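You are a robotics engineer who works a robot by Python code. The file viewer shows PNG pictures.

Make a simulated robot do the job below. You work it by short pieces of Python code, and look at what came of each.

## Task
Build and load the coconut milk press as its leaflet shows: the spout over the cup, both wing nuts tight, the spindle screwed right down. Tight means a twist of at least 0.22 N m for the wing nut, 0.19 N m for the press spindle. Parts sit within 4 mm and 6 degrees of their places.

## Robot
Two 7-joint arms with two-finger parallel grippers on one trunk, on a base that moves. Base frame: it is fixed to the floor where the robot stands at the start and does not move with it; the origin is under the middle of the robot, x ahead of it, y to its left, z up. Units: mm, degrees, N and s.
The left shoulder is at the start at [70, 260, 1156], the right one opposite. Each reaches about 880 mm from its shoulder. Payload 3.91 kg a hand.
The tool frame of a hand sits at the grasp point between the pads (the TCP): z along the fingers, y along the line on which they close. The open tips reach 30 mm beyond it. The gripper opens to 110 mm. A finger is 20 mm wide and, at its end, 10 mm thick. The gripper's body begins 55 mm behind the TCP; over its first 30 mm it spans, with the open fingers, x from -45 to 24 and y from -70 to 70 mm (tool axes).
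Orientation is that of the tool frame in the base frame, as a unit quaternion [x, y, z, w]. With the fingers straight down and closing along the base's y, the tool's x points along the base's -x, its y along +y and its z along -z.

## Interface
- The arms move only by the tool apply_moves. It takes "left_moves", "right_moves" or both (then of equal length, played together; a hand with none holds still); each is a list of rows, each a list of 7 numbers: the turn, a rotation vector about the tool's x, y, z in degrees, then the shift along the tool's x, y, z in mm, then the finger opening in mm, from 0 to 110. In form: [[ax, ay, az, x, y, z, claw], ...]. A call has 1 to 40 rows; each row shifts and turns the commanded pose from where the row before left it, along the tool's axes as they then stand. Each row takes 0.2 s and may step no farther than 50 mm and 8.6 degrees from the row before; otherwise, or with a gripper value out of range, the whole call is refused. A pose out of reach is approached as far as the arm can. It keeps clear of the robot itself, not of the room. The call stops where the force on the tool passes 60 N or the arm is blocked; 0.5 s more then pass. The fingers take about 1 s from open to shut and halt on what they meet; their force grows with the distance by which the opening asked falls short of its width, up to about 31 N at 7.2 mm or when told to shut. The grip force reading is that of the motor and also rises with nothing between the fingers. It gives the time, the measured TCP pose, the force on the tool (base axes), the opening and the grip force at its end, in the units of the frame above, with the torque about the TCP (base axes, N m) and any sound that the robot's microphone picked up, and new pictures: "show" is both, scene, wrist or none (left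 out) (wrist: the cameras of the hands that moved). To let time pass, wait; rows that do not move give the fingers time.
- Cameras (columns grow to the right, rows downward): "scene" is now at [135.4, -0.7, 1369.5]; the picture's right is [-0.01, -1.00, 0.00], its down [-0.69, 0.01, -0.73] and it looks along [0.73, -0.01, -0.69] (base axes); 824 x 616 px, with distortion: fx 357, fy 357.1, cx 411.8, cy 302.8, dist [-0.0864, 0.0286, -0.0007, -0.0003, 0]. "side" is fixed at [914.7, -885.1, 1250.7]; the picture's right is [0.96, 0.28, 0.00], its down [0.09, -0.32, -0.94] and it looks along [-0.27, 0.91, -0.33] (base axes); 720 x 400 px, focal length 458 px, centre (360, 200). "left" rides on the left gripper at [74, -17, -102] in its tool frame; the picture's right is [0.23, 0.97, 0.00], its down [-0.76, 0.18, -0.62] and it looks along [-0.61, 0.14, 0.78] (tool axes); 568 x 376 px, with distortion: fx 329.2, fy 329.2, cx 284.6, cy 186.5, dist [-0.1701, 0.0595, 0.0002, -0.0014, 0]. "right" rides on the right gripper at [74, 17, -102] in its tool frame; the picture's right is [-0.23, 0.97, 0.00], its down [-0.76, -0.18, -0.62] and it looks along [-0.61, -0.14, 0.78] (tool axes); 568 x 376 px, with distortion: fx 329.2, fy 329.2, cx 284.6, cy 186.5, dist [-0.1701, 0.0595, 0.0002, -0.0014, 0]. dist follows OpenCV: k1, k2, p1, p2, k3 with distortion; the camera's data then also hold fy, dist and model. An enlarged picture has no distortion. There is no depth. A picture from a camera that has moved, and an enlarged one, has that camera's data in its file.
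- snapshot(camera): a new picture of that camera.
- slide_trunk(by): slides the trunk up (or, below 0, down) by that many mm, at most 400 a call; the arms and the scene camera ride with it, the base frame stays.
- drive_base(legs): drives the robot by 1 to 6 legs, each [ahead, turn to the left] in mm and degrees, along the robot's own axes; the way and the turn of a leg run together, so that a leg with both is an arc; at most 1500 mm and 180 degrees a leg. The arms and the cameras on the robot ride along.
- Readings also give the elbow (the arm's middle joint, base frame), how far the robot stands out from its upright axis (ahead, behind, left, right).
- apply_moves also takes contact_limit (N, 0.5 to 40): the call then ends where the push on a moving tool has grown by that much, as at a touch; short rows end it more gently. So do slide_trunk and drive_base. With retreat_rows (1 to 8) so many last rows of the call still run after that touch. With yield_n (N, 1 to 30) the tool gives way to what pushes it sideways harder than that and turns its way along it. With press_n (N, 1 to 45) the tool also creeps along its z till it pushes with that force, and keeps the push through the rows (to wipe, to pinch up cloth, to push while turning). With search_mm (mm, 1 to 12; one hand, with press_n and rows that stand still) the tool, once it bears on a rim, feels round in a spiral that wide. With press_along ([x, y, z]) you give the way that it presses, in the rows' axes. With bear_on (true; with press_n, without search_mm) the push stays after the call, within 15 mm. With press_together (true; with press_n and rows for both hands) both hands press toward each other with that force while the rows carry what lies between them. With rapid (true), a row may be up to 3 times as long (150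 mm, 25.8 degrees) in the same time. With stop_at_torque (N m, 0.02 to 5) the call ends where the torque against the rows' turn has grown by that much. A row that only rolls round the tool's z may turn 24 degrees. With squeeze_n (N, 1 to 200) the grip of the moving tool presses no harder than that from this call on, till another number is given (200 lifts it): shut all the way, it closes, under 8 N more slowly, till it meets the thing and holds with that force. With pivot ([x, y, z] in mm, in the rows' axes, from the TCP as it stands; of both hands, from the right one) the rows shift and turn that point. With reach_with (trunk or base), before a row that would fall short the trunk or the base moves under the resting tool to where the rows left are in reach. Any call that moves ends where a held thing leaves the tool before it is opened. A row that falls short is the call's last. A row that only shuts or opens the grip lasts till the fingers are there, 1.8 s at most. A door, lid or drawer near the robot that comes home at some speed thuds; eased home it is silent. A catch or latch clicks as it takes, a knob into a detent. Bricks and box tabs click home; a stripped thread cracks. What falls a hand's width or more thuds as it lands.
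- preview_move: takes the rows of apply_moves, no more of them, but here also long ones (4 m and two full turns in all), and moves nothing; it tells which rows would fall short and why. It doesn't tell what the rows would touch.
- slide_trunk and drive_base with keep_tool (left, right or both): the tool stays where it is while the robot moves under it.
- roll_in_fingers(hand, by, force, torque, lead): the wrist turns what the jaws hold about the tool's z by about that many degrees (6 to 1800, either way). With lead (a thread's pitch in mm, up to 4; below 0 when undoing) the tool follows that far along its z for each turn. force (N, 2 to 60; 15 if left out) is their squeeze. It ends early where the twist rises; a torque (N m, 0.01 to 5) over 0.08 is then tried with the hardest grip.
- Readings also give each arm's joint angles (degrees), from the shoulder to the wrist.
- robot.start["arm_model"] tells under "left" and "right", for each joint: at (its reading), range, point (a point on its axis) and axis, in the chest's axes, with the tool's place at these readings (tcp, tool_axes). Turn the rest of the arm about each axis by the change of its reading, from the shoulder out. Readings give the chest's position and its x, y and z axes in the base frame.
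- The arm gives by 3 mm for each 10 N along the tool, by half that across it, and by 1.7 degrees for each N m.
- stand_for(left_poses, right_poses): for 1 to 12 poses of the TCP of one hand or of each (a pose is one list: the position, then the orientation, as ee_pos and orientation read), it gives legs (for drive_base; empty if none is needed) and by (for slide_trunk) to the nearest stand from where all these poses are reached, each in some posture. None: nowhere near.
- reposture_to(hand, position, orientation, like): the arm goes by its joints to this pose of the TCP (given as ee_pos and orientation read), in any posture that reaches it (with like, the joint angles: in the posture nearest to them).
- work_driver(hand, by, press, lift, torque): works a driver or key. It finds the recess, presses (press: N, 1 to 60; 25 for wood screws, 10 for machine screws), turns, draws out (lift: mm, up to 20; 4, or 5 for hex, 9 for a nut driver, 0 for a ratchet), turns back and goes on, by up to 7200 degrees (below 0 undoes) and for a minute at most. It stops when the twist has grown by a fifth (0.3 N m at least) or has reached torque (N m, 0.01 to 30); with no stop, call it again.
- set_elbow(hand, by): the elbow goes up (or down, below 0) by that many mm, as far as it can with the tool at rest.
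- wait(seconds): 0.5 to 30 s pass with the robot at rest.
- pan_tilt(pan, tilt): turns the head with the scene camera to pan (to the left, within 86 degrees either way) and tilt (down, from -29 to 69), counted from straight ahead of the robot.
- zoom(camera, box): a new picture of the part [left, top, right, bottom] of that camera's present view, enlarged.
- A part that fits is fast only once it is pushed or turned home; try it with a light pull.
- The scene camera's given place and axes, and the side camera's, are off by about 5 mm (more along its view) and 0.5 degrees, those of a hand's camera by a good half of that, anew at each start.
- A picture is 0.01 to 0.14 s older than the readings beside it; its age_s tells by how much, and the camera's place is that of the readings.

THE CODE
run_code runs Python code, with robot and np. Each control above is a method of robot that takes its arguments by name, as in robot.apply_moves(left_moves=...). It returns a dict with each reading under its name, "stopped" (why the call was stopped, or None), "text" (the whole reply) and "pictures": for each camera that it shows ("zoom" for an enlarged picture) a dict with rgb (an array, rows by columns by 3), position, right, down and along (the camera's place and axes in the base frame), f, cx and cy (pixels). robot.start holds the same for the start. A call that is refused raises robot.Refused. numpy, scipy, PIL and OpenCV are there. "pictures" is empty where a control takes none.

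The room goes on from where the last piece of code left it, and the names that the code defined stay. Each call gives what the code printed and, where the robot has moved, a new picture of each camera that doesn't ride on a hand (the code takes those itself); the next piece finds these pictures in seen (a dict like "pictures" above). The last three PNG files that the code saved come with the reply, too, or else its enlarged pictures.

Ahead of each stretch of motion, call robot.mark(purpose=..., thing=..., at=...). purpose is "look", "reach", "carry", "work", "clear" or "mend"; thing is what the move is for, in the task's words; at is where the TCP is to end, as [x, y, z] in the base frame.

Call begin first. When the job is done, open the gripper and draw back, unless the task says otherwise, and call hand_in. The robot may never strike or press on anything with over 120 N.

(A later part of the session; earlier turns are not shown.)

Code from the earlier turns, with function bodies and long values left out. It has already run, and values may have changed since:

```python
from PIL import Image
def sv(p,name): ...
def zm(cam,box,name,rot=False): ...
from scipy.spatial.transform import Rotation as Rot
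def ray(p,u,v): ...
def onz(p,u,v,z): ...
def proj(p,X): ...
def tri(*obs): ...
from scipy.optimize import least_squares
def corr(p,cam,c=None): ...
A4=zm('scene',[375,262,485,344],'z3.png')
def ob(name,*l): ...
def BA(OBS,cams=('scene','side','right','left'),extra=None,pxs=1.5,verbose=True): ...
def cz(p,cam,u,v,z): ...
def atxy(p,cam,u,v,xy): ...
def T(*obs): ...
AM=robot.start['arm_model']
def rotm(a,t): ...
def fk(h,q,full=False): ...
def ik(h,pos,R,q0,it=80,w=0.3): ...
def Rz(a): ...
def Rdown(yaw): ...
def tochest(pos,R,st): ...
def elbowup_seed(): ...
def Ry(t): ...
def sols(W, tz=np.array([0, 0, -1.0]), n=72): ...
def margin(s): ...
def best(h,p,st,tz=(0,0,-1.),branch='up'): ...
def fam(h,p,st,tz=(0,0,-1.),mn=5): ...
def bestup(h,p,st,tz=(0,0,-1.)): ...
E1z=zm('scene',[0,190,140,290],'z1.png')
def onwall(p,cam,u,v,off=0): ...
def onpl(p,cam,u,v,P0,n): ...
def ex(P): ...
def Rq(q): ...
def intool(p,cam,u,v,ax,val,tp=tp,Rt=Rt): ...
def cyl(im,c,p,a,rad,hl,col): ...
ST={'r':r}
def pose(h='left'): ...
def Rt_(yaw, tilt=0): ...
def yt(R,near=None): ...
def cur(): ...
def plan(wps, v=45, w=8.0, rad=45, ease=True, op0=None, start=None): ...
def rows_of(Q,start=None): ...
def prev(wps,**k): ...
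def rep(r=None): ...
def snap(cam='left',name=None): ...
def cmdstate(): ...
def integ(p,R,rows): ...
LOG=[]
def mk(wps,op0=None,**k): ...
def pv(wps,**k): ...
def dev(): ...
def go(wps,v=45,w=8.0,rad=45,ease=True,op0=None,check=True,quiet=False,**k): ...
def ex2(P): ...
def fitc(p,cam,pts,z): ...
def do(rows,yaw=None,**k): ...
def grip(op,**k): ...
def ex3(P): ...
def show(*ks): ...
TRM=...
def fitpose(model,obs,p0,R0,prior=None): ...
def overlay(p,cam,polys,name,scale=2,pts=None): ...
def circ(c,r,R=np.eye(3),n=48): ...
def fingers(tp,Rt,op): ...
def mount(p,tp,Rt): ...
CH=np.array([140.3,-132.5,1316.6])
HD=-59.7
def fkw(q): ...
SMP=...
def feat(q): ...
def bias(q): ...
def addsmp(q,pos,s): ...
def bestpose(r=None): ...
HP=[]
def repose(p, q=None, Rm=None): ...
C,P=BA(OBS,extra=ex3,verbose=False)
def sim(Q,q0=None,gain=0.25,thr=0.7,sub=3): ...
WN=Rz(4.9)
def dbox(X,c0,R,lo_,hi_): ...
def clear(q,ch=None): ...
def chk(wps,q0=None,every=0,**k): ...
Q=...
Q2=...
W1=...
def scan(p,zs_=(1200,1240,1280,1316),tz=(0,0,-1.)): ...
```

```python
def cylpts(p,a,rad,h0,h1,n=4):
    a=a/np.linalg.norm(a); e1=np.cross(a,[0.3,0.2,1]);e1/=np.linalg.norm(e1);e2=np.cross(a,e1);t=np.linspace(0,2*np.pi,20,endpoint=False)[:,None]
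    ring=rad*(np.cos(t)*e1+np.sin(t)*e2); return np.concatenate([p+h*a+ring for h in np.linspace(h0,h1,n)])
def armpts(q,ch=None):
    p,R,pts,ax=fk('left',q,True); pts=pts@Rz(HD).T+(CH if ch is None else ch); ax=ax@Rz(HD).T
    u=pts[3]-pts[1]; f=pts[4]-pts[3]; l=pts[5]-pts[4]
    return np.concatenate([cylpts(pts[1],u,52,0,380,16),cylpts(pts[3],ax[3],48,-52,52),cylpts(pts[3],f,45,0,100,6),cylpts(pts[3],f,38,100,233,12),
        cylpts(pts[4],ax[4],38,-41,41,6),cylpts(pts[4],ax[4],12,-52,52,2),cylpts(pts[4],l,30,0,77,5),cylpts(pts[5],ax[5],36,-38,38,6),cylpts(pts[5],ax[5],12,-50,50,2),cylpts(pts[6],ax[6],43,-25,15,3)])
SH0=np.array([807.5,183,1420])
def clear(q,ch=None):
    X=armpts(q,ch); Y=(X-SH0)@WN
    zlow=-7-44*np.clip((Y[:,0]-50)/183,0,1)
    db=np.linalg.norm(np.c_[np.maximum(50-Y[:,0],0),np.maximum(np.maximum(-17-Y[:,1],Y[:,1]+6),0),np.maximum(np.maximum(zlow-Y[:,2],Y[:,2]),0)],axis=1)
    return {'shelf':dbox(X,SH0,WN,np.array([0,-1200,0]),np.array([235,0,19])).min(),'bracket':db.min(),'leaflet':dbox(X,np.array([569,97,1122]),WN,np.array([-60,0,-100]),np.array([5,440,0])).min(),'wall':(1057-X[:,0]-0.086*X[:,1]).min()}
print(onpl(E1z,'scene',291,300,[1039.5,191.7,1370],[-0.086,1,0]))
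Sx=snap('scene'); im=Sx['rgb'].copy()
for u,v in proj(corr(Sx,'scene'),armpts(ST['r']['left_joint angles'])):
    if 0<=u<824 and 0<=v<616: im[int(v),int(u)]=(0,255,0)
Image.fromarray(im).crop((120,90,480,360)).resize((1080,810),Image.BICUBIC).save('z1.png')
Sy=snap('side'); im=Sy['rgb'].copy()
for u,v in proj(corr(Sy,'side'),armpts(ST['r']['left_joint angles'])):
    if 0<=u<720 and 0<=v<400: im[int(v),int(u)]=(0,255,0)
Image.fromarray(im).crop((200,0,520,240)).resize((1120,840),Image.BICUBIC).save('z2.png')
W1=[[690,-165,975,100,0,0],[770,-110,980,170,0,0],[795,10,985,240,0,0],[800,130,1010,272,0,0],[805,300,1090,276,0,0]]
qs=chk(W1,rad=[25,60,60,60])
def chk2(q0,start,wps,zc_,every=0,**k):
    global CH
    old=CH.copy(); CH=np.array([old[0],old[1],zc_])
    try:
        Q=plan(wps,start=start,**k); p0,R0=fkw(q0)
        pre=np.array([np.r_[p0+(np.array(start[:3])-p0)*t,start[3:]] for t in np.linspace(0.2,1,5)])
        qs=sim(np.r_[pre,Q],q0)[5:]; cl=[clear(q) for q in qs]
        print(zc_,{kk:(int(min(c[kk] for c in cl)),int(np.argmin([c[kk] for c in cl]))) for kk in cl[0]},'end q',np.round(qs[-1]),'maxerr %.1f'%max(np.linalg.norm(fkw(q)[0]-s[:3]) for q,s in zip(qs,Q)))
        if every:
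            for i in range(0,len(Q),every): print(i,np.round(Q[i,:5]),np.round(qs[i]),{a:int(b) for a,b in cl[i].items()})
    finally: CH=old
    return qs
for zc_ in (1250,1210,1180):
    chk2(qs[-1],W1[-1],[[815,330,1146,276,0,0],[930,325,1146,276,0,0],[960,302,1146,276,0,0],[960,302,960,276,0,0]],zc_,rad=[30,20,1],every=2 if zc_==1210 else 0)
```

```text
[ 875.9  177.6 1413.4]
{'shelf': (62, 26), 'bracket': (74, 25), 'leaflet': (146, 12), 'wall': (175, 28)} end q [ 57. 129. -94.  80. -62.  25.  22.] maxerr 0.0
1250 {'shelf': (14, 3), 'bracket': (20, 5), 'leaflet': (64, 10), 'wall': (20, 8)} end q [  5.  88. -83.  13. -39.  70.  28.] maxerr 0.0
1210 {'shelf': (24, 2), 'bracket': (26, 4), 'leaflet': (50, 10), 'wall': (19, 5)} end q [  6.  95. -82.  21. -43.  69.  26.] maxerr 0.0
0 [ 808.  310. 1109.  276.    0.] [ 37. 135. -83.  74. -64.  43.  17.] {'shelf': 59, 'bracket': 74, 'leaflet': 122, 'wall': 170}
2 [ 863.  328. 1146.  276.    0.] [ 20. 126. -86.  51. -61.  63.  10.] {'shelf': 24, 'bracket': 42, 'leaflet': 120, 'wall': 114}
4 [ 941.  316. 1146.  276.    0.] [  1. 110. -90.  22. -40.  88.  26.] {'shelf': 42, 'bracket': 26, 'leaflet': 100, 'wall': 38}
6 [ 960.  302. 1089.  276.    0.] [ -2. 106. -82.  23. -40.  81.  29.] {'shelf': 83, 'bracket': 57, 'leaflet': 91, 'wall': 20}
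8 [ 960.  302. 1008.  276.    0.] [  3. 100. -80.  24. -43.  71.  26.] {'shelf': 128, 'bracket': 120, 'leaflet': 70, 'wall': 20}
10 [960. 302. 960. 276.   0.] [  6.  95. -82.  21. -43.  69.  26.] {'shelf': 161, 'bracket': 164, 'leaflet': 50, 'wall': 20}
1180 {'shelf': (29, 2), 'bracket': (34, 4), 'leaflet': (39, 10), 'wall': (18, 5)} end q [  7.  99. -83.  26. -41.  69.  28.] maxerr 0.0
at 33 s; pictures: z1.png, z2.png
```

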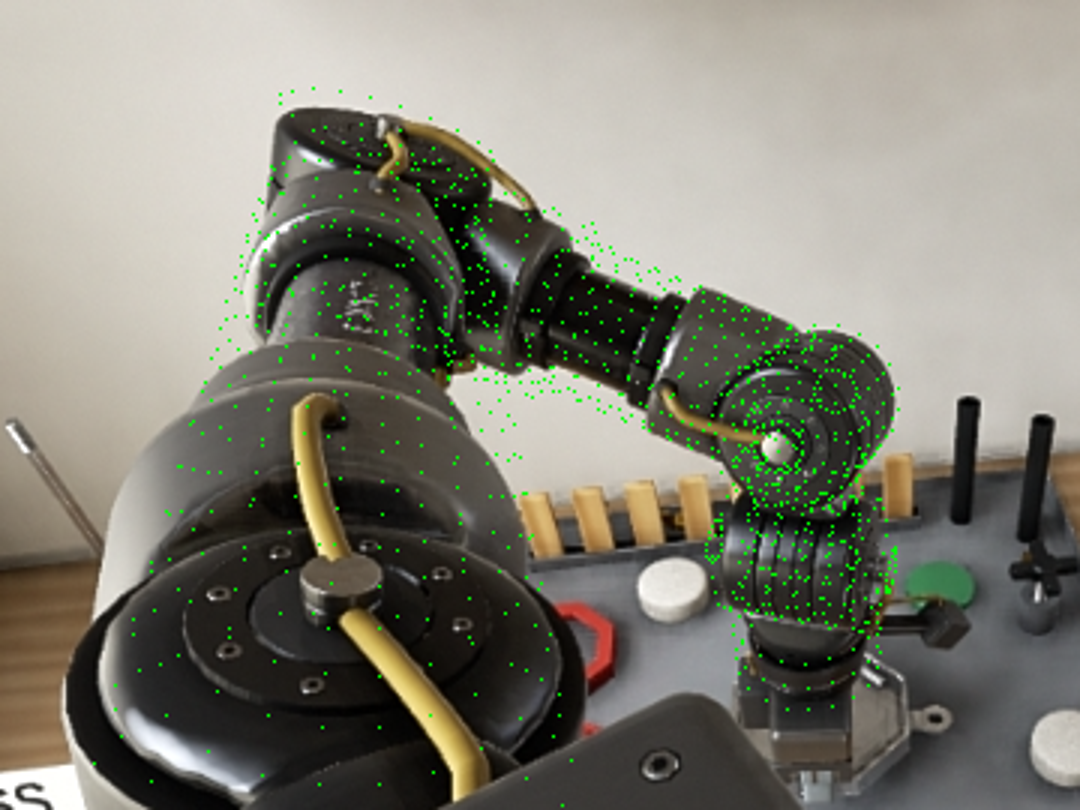

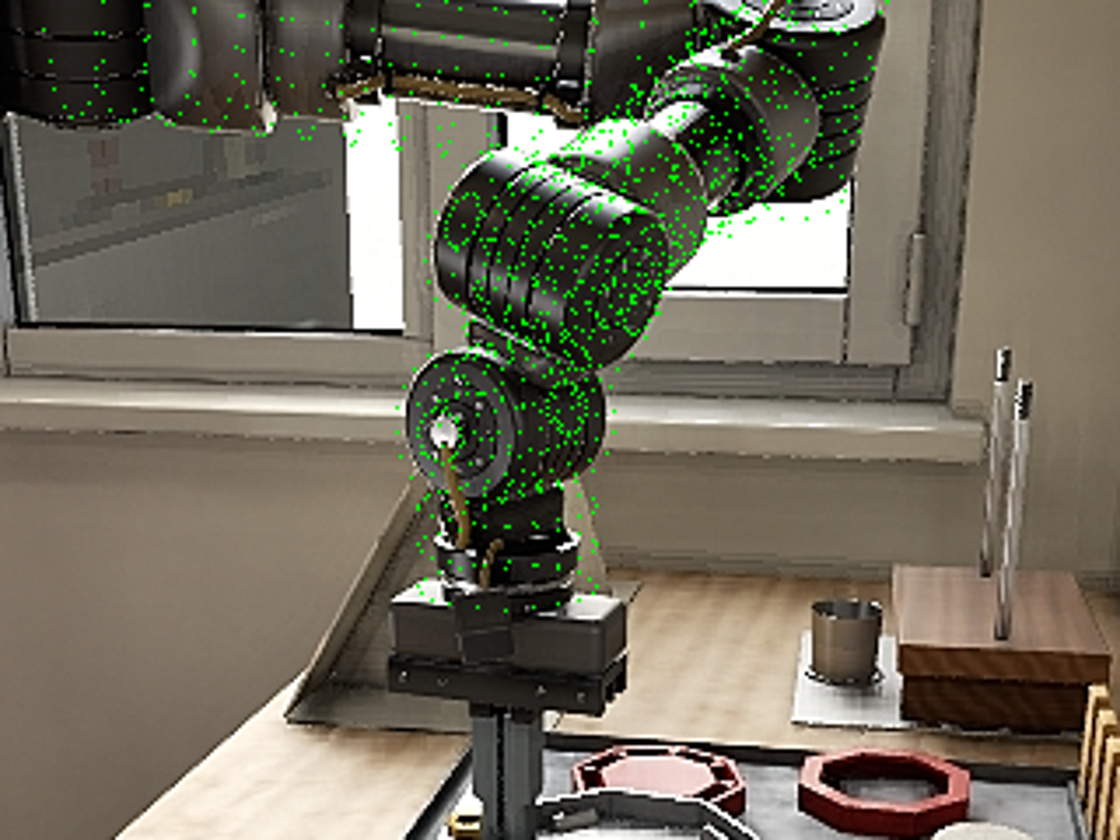

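```python
r=go(W1,rad=[25,60,60,60]); bestpose(); print(clear(r['left_joint angles']))
r=robot.slide_trunk(by=-100,keep_tool='left'); ST['r']=r; rep(); print(r['trunk travel left (down, up)'],r['chest position'],dev())
```

```text
stop: None | tcp [ 806.8  301.  1092.7] yaw 275.75 tilt 0.01 roll -0.16 open 2.6 grip 31.3 F [-0.3, -0.5, -2.2] M [-0.01, -0.17, 0.03]
   q [60.6, 129.1, -92.4, 78.2, -68.2, 22.8, 18.6] elbow [576.0, 259.0, 1419.7] chest z 1316.9 t 39.4
   >> left joints allow a turn about the tool's z of: [260.0, -160.0]
   meas-cmd [1.8 1.  2.7] [-0.01, 0.16, -0.25] right [157.4, -518.6, 1365.0]
{'shelf': np.float64(61.4624831400069), 'bracket': np.float64(76.79648643240857), 'leaflet': np.float64(187.52583907381126), 'wall': np.float64(173.64063141774423)}
stop: None | tcp [ 804.6  298.8 1092.9] yaw 275.75 tilt 0.01 roll -0.16 open 2.6 grip 31.1 F [0.3, 0.1, -2.1] M [0.02, -0.14, -0.02]
   q [48.0, 133.2, -78.9, 75.1, -76.2, 31.8, 14.0] elbow [570.2, 236.3, 1379.6] chest z 1218.0 t 41.5
[-726.0, 214.0] [139.6, -132.8, 1218.0] (array([-0.4, -1.2,  2.9]), array([-0. ,  0.2, -0.2]))
at 41 s; pictures: scene, side
```

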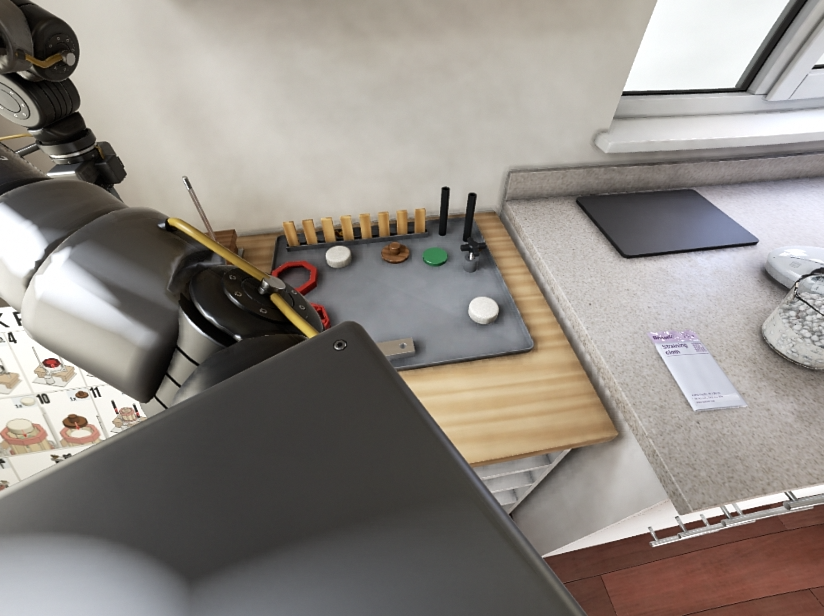

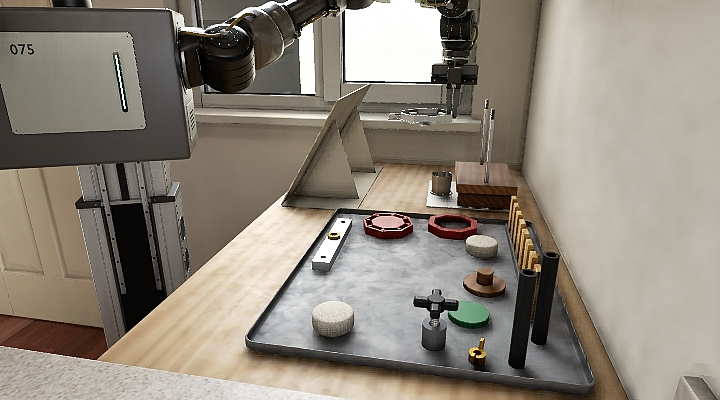

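```python
CH[2]=1316.6
SMP[:]=[(list(q)+[1316.6] if len(q)==7 else q,p_,s) for q,p_,s in SMP]
for p in HP:
    if len(p['q'])==7: p['q']=p['q']+[1316.6]
def chz(r=None): return 1316.6+113-(r or ST['r'])['trunk travel left (down, up)'][1]
def q8(r=None): r=r or ST['r']; return list(r['left_joint angles'])+[chz(r)]
def fkw(q):
    pf,Rf=fk('left',q[:7]); return Rz(HD)@pf+[CH[0],CH[1],q[7] if len(q)>7 else CH[2]],Rz(HD)@Rf
def feat(q):
    p,R,pts,ax=fk('left',q[:7],True); return np.r_[p,pts[3]*0.7,(R[:,2])*100,q[7]]
def bestpose(r=None):
    r=r or ST['r']; q=q8(r); addsmp(q,r['left_ee_pos'],.6)
    p,R=fkw(q); Rm=Rq(r['left_orientation'])
    return p+bias(q),Rot.from_matrix([R,Rm,Rm]).mean().as_matrix()
_repose=repose
def hz(box,name=None):
    p=robot.zoom(camera='left',box=box)['pictures']['zoom']
    if name: sv(p,name)
    return _repose(p,q8(),Rq(ST['r']['left_orientation']))
def hs(name=None):
    p=snap('left',name); return _repose(p,q8(),Rq(ST['r']['left_orientation']))
CH[2]=chz()
bp=bestpose(); print(bp[0]); ST['cmd']=(bp[0].copy(),Rt_(276,0))
RC=(P['rodN']+P['rodF'])/2; d=P['rodF']-P['rodN']; PY=np.degrees(np.arctan2(-d[0],d[1])); print(RC,PY)
W2=[[812,332,1148,276,0,0],[925,328,1148,276,0,0],[958,303,1148,276,0,0]]
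print(pv(W2,rad=[25,25],v=35)); chk(W2,rad=[25,25],v=35,every=1);
```

```text
[ 805.1  299.3 1092.6]
[ 897.7  298.4 1100.6] 6.115837110983096
8 rows: every row is in reach
{'shelf': (23, 3), 'bracket': (17, 7), 'leaflet': (102, 7), 'wall': (21, 7)} end q [ -3. 109. -87.  19. -34.  90.  33.] maxerr 0.0
0 [ 807.  308. 1107.  276.    0.] [ 44. 134. -80.  73. -74.  36.  13.] {'shelf': 58, 'bracket': 70, 'leaflet': 119, 'wall': 172}
1 [ 811.  323. 1134.  276.    0.] [ 37. 134. -81.  66. -72.  44.   9.] {'shelf': 51, 'bracket': 61, 'leaflet': 125, 'wall': 166}
2 [ 835.  331. 1148.  276.    0.] [ 29. 129. -83.  56. -70.  54.   5.] {'shelf': 37, 'bracket': 52, 'leaflet': 124, 'wall': 142}
3 [ 866.  330. 1148.  276.    0.] [ 20. 124. -85.  47. -65.  63.   6.] {'shelf': 23, 'bracket': 40, 'leaflet': 121, 'wall': 111}
4 [ 897.  329. 1148.  276.    0.] [ 11. 118. -88.  36. -57.  75.  10.] {'shelf': 25, 'bracket': 34, 'leaflet': 115, 'wall': 80}
5 [ 927.  324. 1148.  276.    0.] [  4. 112. -91.  25. -47.  85.  19.] {'shelf': 38, 'bracket': 29, 'leaflet': 107, 'wall': 50}
6 [ 948.  310. 1148.  276.    0.] [ -1. 109. -89.  20. -39.  89.  27.] {'shelf': 40, 'bracket': 20, 'leaflet': 103, 'wall': 31}
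7 [ 958.  303. 1148.  276.    0.] [ -3. 109. -87.  19. -34.  90.  33.] {'shelf': 40, 'bracket': 17, 'leaflet': 102, 'wall': 21}
at 41 s; pictures: scene, side
```

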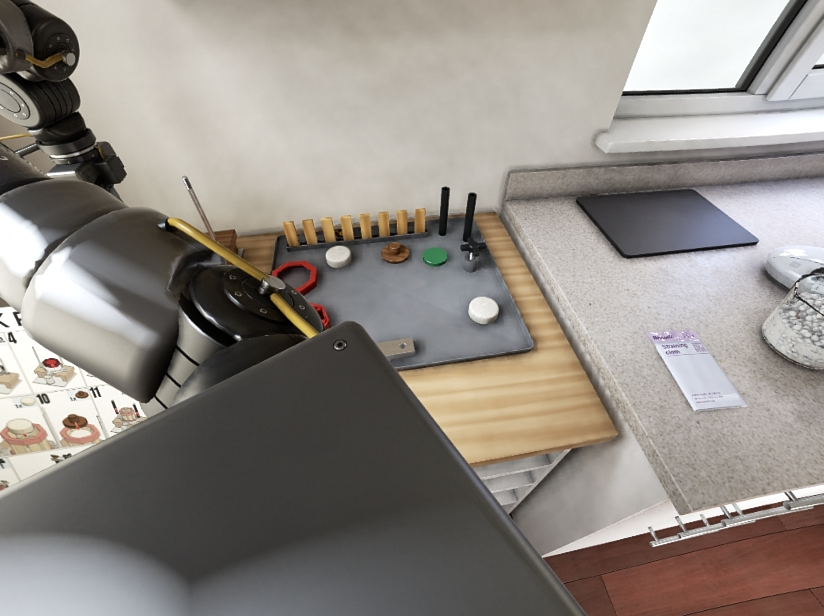

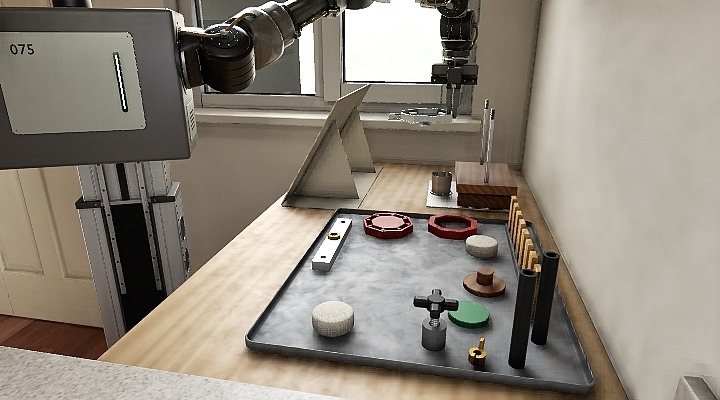

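```python
W2=[[812,332,1152,276,0,0],[925,328,1152,276,0,0],[959,303,1147,276,0,0]]
r=go(W2,rad=[25,25],v=30); print(bestpose()[0],clear(r['left_joint angles']))
U1=zm('side',[440,60,560,127],'z1.png'); U2=zm('scene',[120,110,260,215],'z2.png'); U3=hs('z3.png')
```

```text
stop: None | tcp [ 959.8  303.6 1147.8] yaw 276.16 tilt -0.15 roll -0.17 open 2.6 grip 30.1 F [0.2, -0.1, -2.0] M [0.07, -0.16, -0.01]
   q [-2.9, 106.7, -88.3, 14.7, -32.2, 92.4, 34.3] elbow [724.1, 125.7, 1294.4] chest z 1217.9 t 44.4
   >> left joints allow a turn about the tool's z of: [260.0, -140.0]
   meas-cmd [0.8 0.6 0.8] [-0.17, 0.15, 0.16] right [155.2, -519.3, 1263.2]
[ 959.8  303.5 1147.8] {'shelf': np.float64(45.218645407741754), 'bracket': np.float64(22.95491116621241), 'leaflet': np.float64(97.12289649625221), 'wall': np.float64(18.89793165065395)}
at 44 s; pictures: scene, side, z1.png, z2.png, z3.png
```

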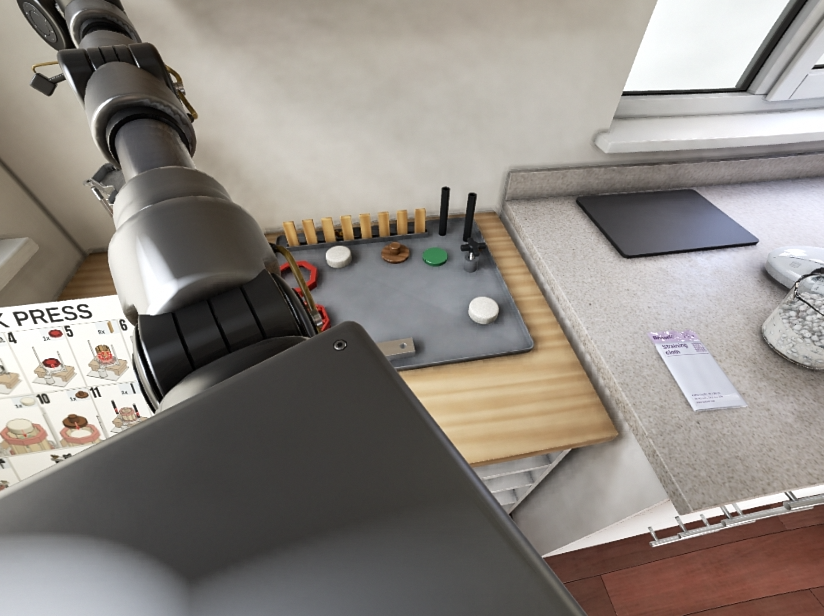

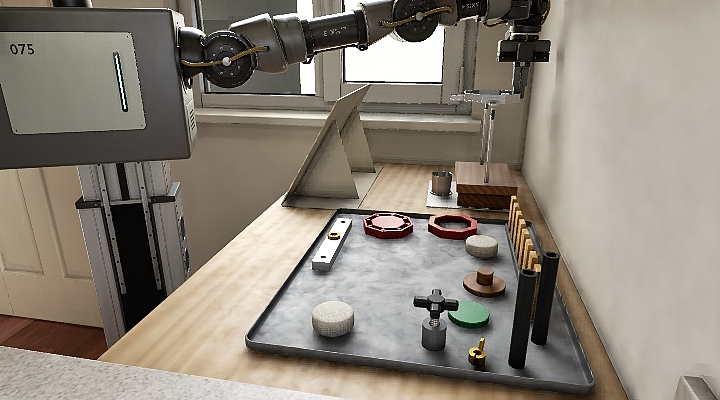

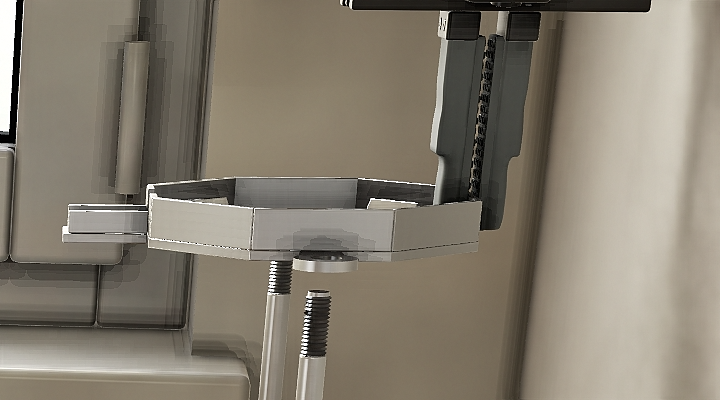

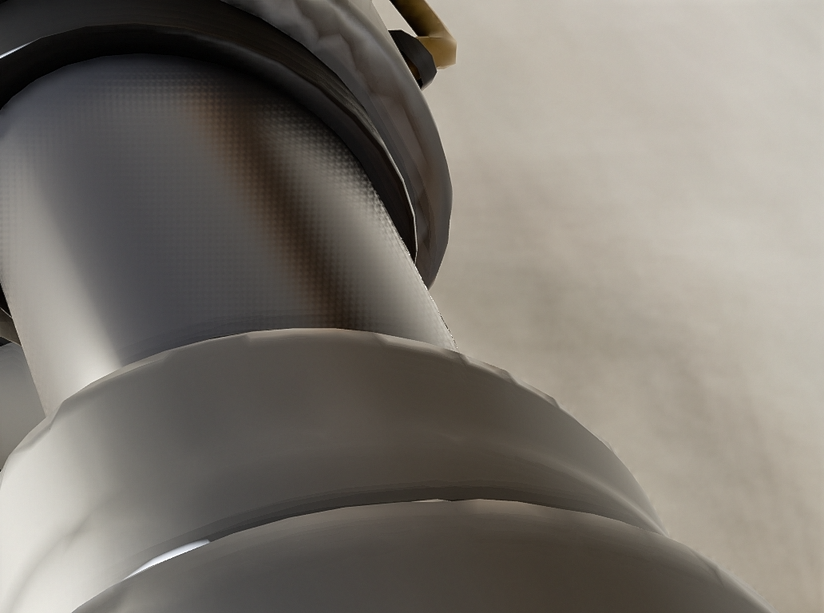

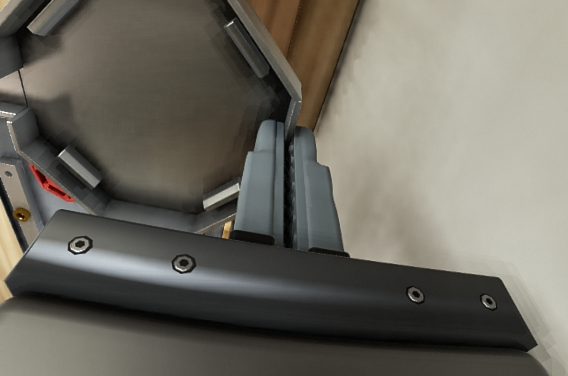

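```python
U2=zm('scene',[62,155,132,215],'z2.png'); U4=zm('side',[462,80,522,122],'z1.png')
print(U2['f'],U4['f'])
```

```text
3353.2 4357.4
at 44 s; pictures: z2.png, z1.png
```

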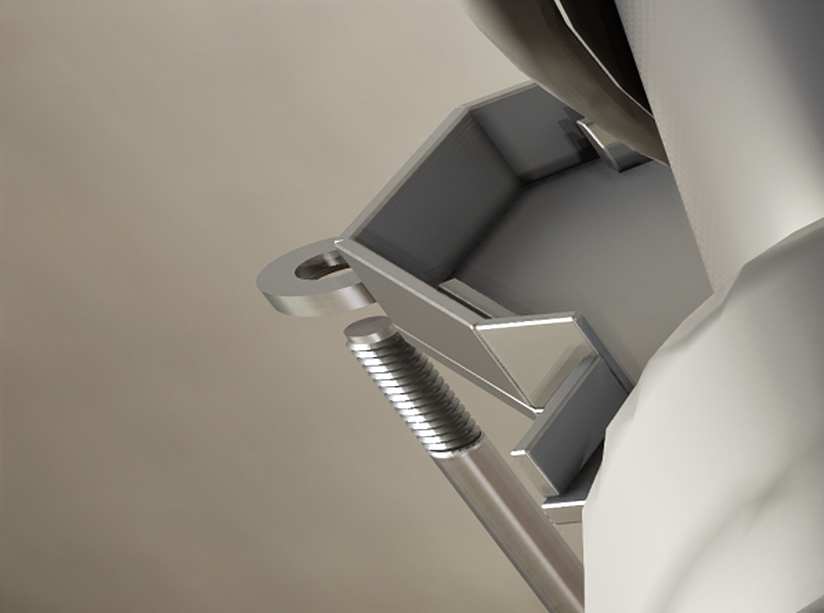

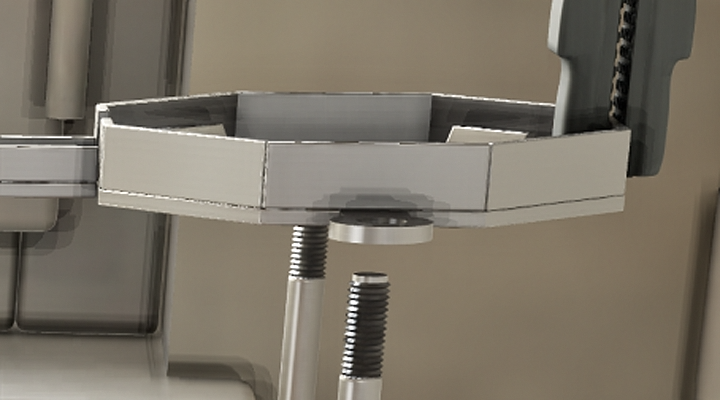

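```python
def reg(p,cam,pairs):
    # shift a picture so that known points fall where they are seen
    q=dict(p); d=np.mean([np.array(uv)-proj(corr(p,cam),X)[0] for X,uv in pairs],0); q['cx']=p['cx']+d[0]; q['cy']=p['cy']+d[1]; print('  shift px',d); return q
u4=reg(U4,'side',[(P['rodN'],(371,273.5))]); u2=reg(U2,'scene',[(P['rodF'],(369,327))])
o=[('C4','side',u4,265,141),('C3','side',u4,491,144),('C2','side',u4,628,131),('C5','side',u4,100,127),('C7','side',u4,238,92),('C8','side',u4,431,94),('eL','side',u4,381,221.5),('C7','scene',u2,335,240),('C8','scene',u2,462,105),('C6','scene',u2,472,326),('eR','scene',u2,326,265)]
pt,Rtr=fitpose(TRM,o,RC+[0,0,13],Rz(PY+180))
print('near',pt+Rtr@TRM['eL']-P['rodN'],'far',pt+Rtr@TRM['eR']-P['rodF'])
bp=bestpose(); print('in hand',bp[1].T@(pt-bp[0]))
overlay(u2,'scene',[circ(pt+Rtr@TRM['eR'],5.7,Rtr),circ(pt+Rtr@TRM['eR'],13,Rtr),circ(P['rodF'],4.2),np.array([pt+Rtr@TRM['C%d'%(i%8+1)] for i in range(9)]),np.array([P['rodF']+[0,0,15],P['rodF']-[0,0,60]])],'z1.png',1.3)
overlay(u4,'side',[circ(pt+Rtr@TRM['eL'],5.7,Rtr),circ(pt+Rtr@TRM['eL'],13,Rtr),circ(P['rodN'],4.2),np.array([pt+Rtr@TRM['C%d'%(i%8+1)] for i in range(9)]),np.array([P['rodF']+[0,0,15],P['rodF']-[0,0,60]])],'z2.png',1.5)
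```

```text
shift px [ 2.2 -3.9]
  shift px [2.9 2.2]
  res mm [0.55, 0.6, 0.16, 1.2, 1.23, 1.37, 0.57, 0.54, 1.34, 0.24, 1.22] delta [0.93, -0.65, -0.35, -0.03, -0.24, -0.09]
near [ 0.8 -0.6 12.8] far [ 1.1 -0.7 12.5]
in hand [  0.9 -61.5  34.9]
at 44 s; pictures: z1.png, z2.png
```

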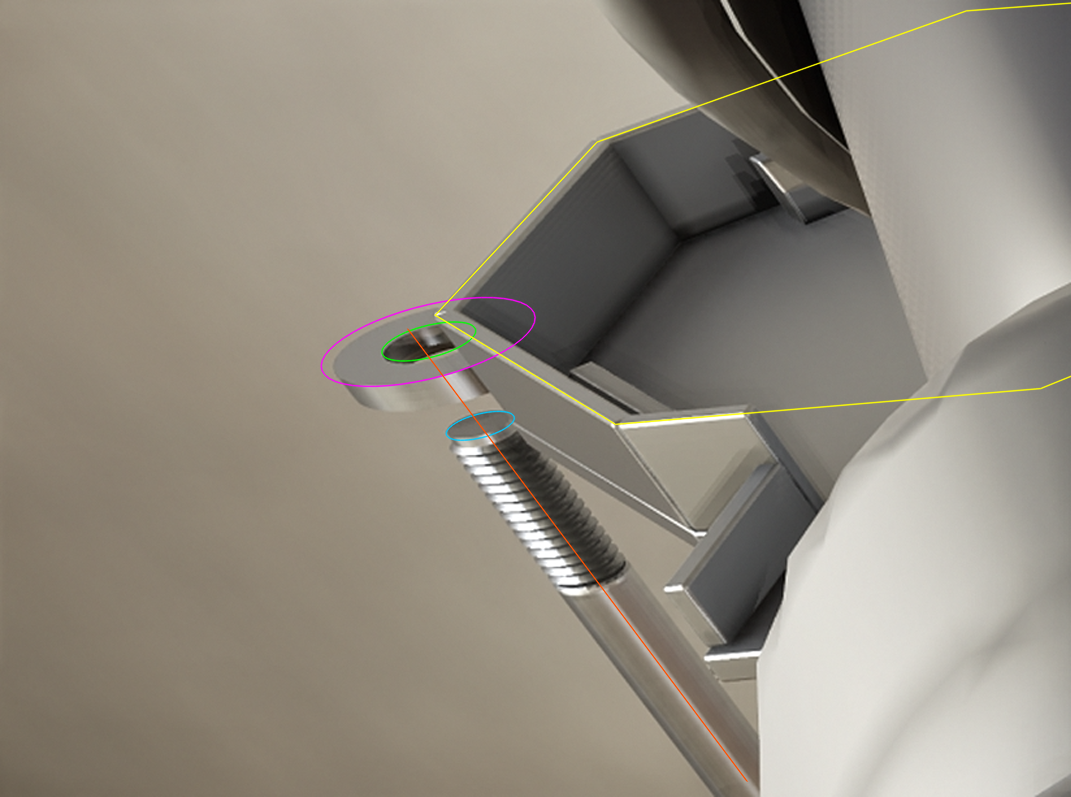

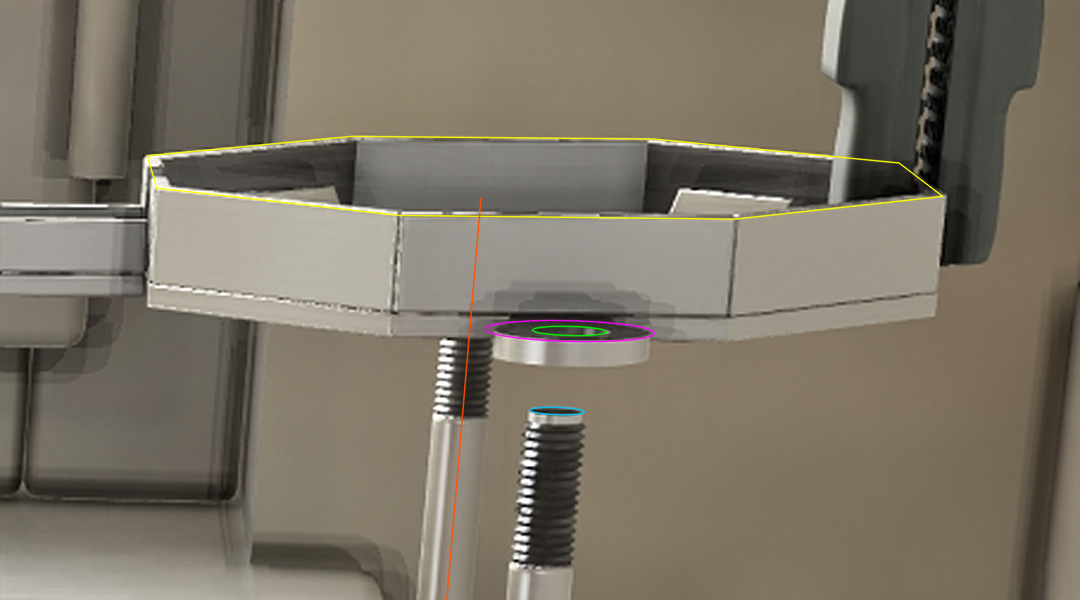

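```python
def rel(d,dyaw=0,op=None,**k):
    s=cmdstate(); s[:3]+=d; s[3]+=dyaw
    if op is not None: s[5]=op
    return list(s)
a1=rel([-1.0,0.5,-4]); a2=rel([-1.0,0.5,-28])
r=go([a1,a2],v=4,rad=1,ease=False,contact_limit=4); print(bestpose()[0])
U2=zm('scene',[72,165,142,225],'z2.png'); U4=zm('side',[462,85,522,127],'z1.png')
```

```text
stop: None | tcp [ 960.   303.6 1118.8] yaw 276.16 tilt 0.01 roll -0.16 open 2.6 grip 31.5 F [1.5, 0.3, -1.2] M [0.0, -0.1, -0.01]
   q [-2.8, 106.8, -84.5, 20.2, -37.8, 86.0, 29.8] elbow [724.5, 118.0, 1297.4] chest z 1218.0 t 46.5
   >> left joints allow a turn about the tool's z of: [270.0, -140.0]
   meas-cmd [ 2.   0.1 -0.2] [-0.01, 0.16, 0.16] right [156.9, -518.9, 1266.1]
[ 959.1  303.1 1118.3]
at 47 s; pictures: scene, side, z2.png, z1.png
```

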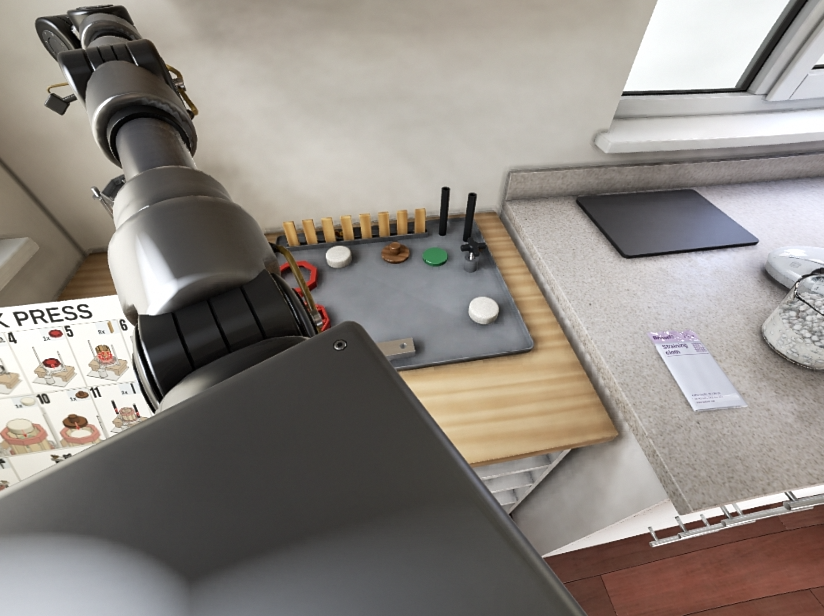

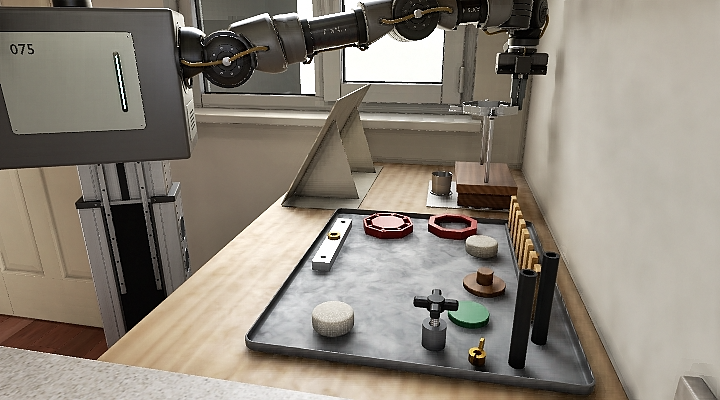

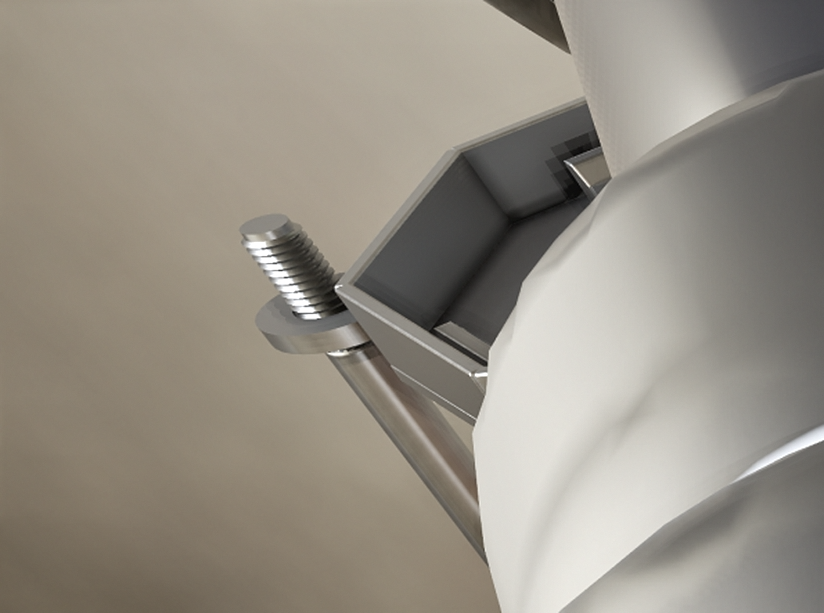

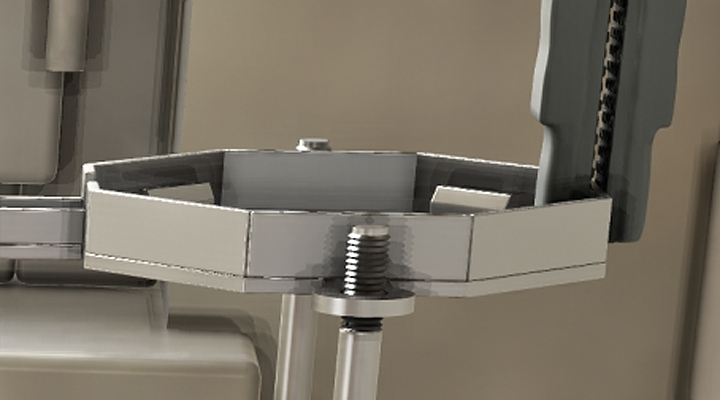

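```python
a1=rel([0.5,0,-10]); a2=rel([0.5,0,-10]); a2[2]=960
r=go([a1,a2],v=5,rad=1,ease=False,contact_limit=7); print(bestpose()[0],clear(r['left_joint angles']))
U4=zm('side',[420,140,540,207],'z1.png'); U5=hs('z2.png')
```

```text
stop: stopped in row 32 (left hand): the force on the tool changed by as much as was asked; the commanded pose now lies on the row's line, as far along as the tool got | tcp [958.1 303.8 962.2] yaw 276.16 tilt -0.14 roll -0.33 open 2.6 grip 31.2 F [0.2, -0.5, -1.0] M [0.03, -0.13, 0.0]
   q [3.9, 92.8, -81.7, 17.6, -41.4, 71.2, 26.6] elbow [729.6, 126.0, 1203.6] chest z 1217.9 t 54.0
   >> left joints allow a turn about the tool's z of: [260.0, -140.0]
   >> stopped in row 32 (left hand): the force on the tool changed by as much as was asked; the commanded pose now lies on the row's line, as far along as the tool got
   meas-cmd [-0.4  0.3  0. ] [-0.18, 0.32, 0.16] right [156.6, -519.2, 1265.9]
[958.5 304.  962.4] {'shelf': np.float64(168.49104963831817), 'bracket': np.float64(167.70398287074687), 'leaflet': np.float64(49.61312076133973), 'wall': np.float64(20.076492059591082)}
at 54 s; pictures: scene, side, z1.png, z2.png
```

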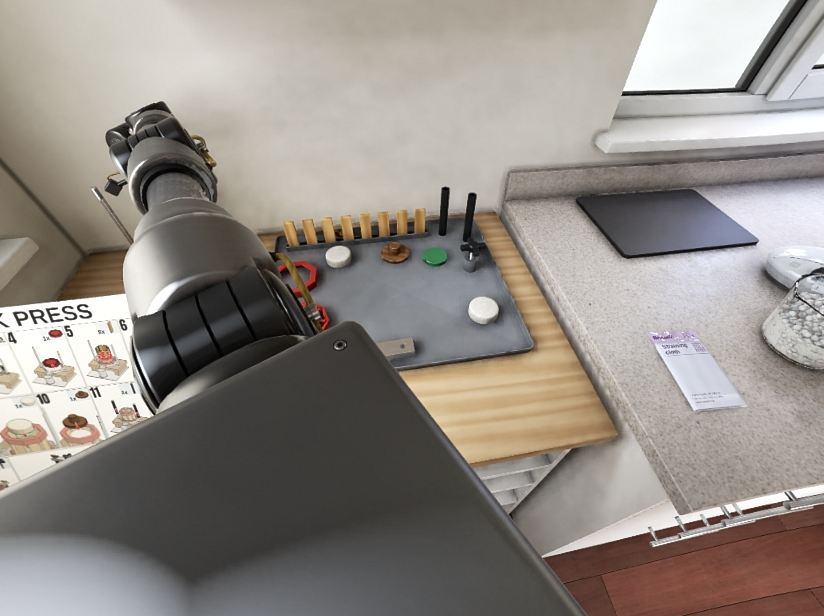

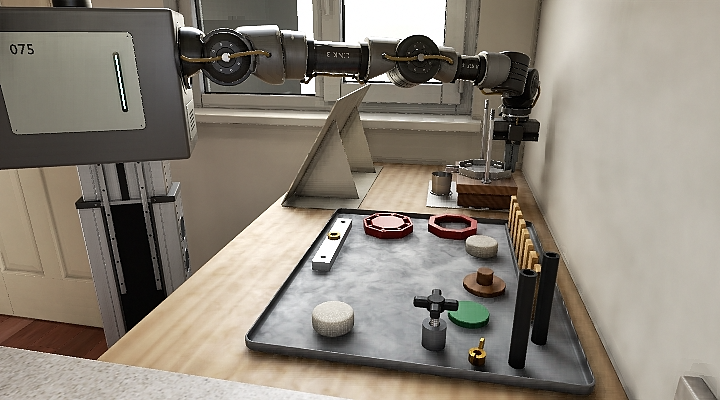

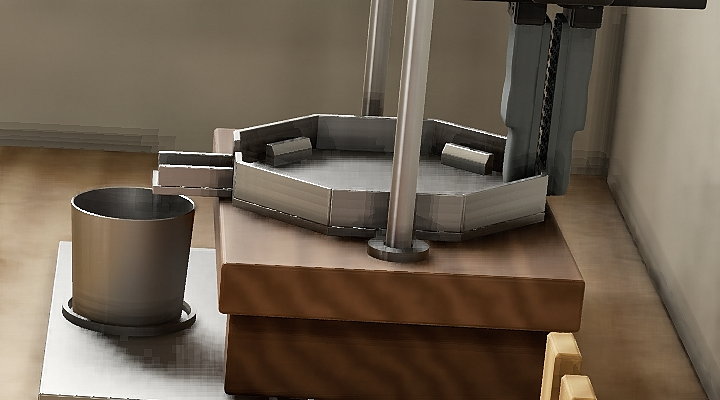

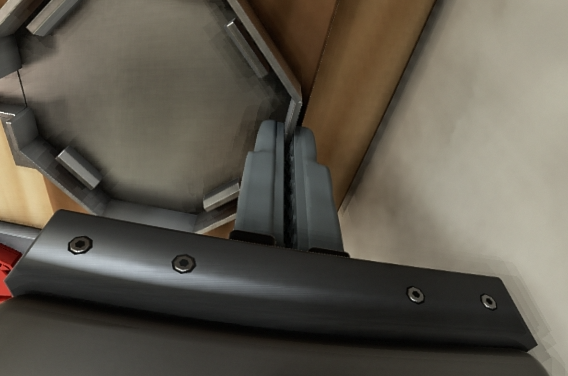

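```python
robot.mark(purpose='clear',thing='drip tray',at=[958,303,1062])
grip(14)
U6=hz([0,0,340,260],'z1.png')
def trunk(by,keep=False):
    z0=chz(); r=robot.slide_trunk(by=by,**({'keep_tool':'left'} if keep else {})); ST['r']=r; CH[2]=chz()
    if keep: ST['cmd']=(bestpose()[0].copy(),ST['cmd'][1])
    else: ST['cmd']=(ST['cmd'][0]+[0,0,chz()-z0],ST['cmd'][1])
    rep(); print(chz(),bestpose()[0],ST['cmd'][0])
trunk(100)
U7=hs('z2.png')
rc=[cz(A4,'scene',*uv,881.5) for uv in [(258,333),(402,292),(453,199),(393,114),(261,80),(128,112),(65,200),(114,292)]]
def octfit(Q):
    Q=np.array(Q)[:,:2]; 
    def f(x):
        d=Q-x[:2]; k=np.round((np.degrees(np.arctan2(d[:,1],d[:,0]))-x[2]-22.5)/45); a=np.radians(x[2]+22.5+45*k)
        return (d-x[3]/np.cos(np.pi/8)*np.c_[np.cos(a),np.sin(a)]).ravel()
    c=np.linalg.lstsq(np.c_[2*Q,np.ones(len(Q))],(Q**2).sum(1),rcond=None)[0][:2]; d=Q-c
    a0=np.degrees(np.angle(np.exp(8j*(np.arctan2(d[:,1],d[:,0])-np.pi/8)).mean())/8)
    s=least_squares(f,[*c,a0,np.linalg.norm(d,axis=1).mean()*np.cos(np.pi/8)]); print('oct c',s.x[:2],'flat normal %.2f apothem %.2f rms %.2f'%(s.x[2],s.x[3],np.sqrt((s.fun**2).mean()))); return s.x
x=octfit(rc)
W=[[830,292,1055,270,0,50],[790,170,1010,235,0,100],[730,40,975,205,0,110],[711.5,8.3,950,202.2,0,110]]
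print(pv(W+[[711.5,8.3,903,202.2,0,110]])); chk(W);
```

```text
stop: None | tcp [957.3 304.3 962.2] yaw 276.16 tilt -0.14 roll -0.33 open 13.3 grip 0.0 F [0.0, 0.0, 0.3] M [0.01, 0.01, 0.02]
   q [4.1, 92.6, -81.9, 17.1, -41.9, 71.3, 26.0] elbow [729.3, 126.3, 1203.7] chest z 1218.0 t 55.3
   >> left joints allow a turn about the tool's z of: [260.0, -140.0]
stop: None | tcp [ 958.2  303.7 1060.1] yaw 276.16 tilt -0.14 roll -0.33 open 13.3 grip 0.1 F [0.0, 0.0, 0.0] M [0.02, 0.03, 0.01]
   q [4.7, 92.5, -82.3, 17.1, -41.9, 71.2, 26.0] elbow [729.8, 123.4, 1304.0] chest z 1316.8 t 57.2
1317.6 [ 958.4  304.3 1060.7] [ 958.5  303.5 1062.2]
oct c [711.4   8.3] flat normal 22.04 apothem 50.96 rms 0.24
14 rows: every row is in reach
{'shelf': (8, 6), 'bracket': (0, 3), 'leaflet': (112, 12), 'wall': (9, 3)} end q [-50. 128. -52. 127.  17. -13.  11.] maxerr 672.5
at 57 s; pictures: scene, side, z1.png, z2.png
```

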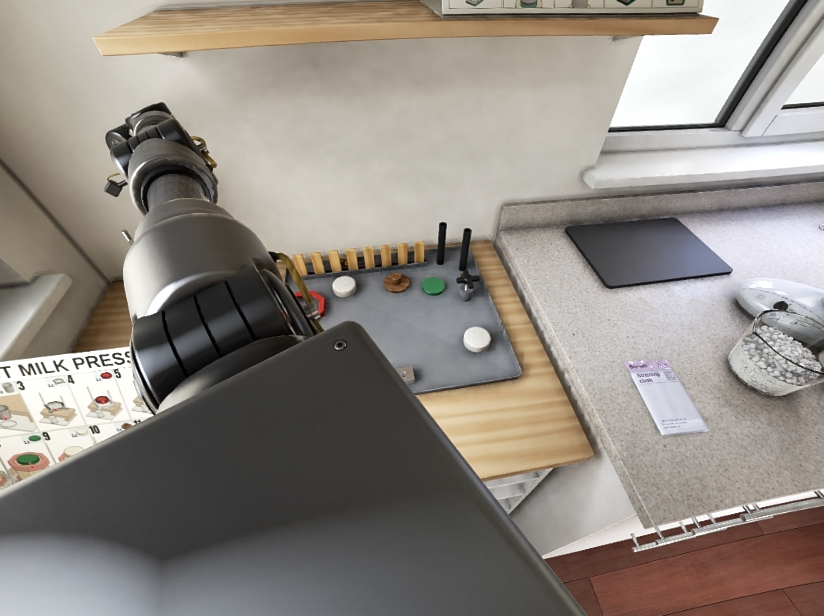

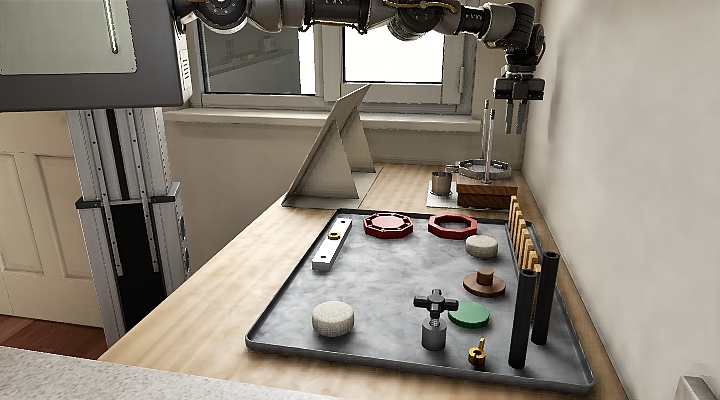

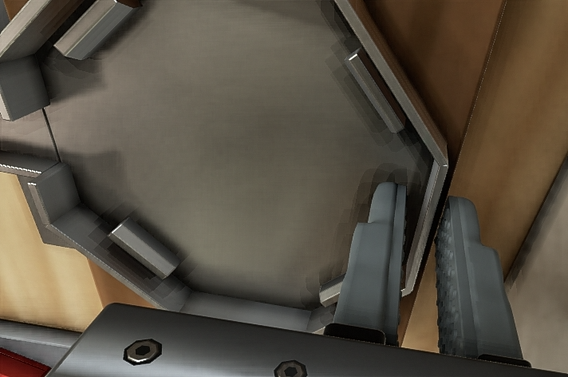

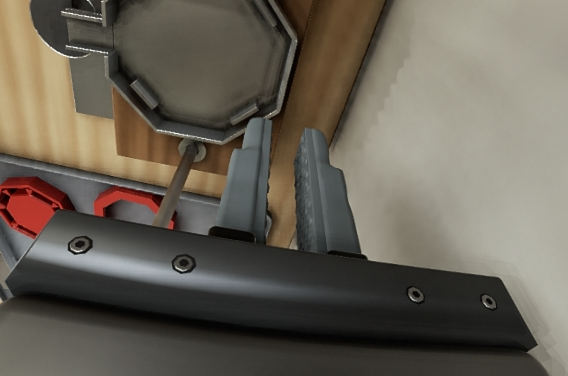

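```python
def sim(Q,q0=None,gain=0.18,thr=0.7,sub=4):
    q=np.array(ST['r']['left_joint angles'] if q0 is None else q0,float)[:7]; lo,hi=np.array(AM['left']['range']).T; mid=(lo+hi)/2; hw=(hi-lo)/2; out=[]
    p0,R0=fkw(q)
    for s in Q:
        p1,R1_=s[:3],Rt_(s[3],s[4]); rv=Rot.from_matrix(R1_@R0.T).as_rotvec()
        for j in range(1,sub+1):
            pos=Rz(HD).T@(p0+(p1-p0)*j/sub-CH); R=Rz(HD).T@Rot.from_rotvec(rv*j/sub).as_matrix()@R0
            for it in range(12):
                p,Rt,pts,axs=fk('left',q,True)
                e=np.r_[pos-p,200*Rot.from_matrix(R@Rt.T).as_rotvec()]; J=np.r_[np.cross(axs,p-pts).T,200*axs.T]
                if it and np.linalg.norm(e)<0.2: break
                Jp=J.T@np.linalg.inv(J@J.T+25*np.eye(6)); x=(q-mid)/hw
                g=-gain*0.75*np.sign(x)*np.maximum(np.abs(x)-thr,0)/hw*100*(it==0)
                dq=np.degrees(Jp@e+(np.eye(7)-np.linalg.pinv(J)@J)@g); dq*=min(1,3/np.abs(dq).max())
                q=np.clip(q+dq,lo,hi)
        out.append(q.copy()); p0,R0=p1,R1_
    return np.array(out)
chk(W,every=2)
U8=hz([80,0,320,175],'z1.png')
```

```text
{'shelf': (0, 3), 'bracket': (52, 10), 'leaflet': (125, 1), 'wall': (7, 2)} end q [ 124.   91.  147.   65.  -84.  110. -172.] maxerr 1230.9
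0 [ 934.  301. 1061.  275.    0.] [ 13.  92. -79.  13. -66.  64.   2.] {'shelf': 75, 'bracket': 59, 'leaflet': 141, 'wall': 46}
2 [ 848.  289. 1054.  270.    0.] [ 69.  73. -69.   2. -84.   6. -79.] {'shelf': 94, 'bracket': 112, 'leaflet': 164, 'wall': 7}
4 [ 812.  237. 1035.  254.    0.] [ 113.  -14.  -72.    2.  -84.    5. -172.] {'shelf': 300, 'bracket': 471, 'leaflet': 239, 'wall': 518}
6 [ 793.  182. 1015.  239.    0.] [ 170.  -23.  -29.    2.  -84.   19. -172.] {'shelf': 387, 'bracket': 472, 'leaflet': 258, 'wall': 613}
8 [766. 118. 996. 223.   0.] [ 170.    5.   26.    2.  -84.   26. -172.] {'shelf': 350, 'bracket': 444, 'leaflet': 235, 'wall': 527}
10 [734.  48. 976. 207.   0.] [ 104.   52.  111.   70.  -84.  115. -159.] {'shelf': 12, 'bracket': 52, 'leaflet': 208, 'wall': 73}
12 [712.   8. 950. 202.   0.] [ 124.   91.  147.   65.  -84.  110. -172.] {'shelf': 102, 'bracket': 139, 'leaflet': 129, 'wall': 150}
at 57 s; pictures: z1.png
```

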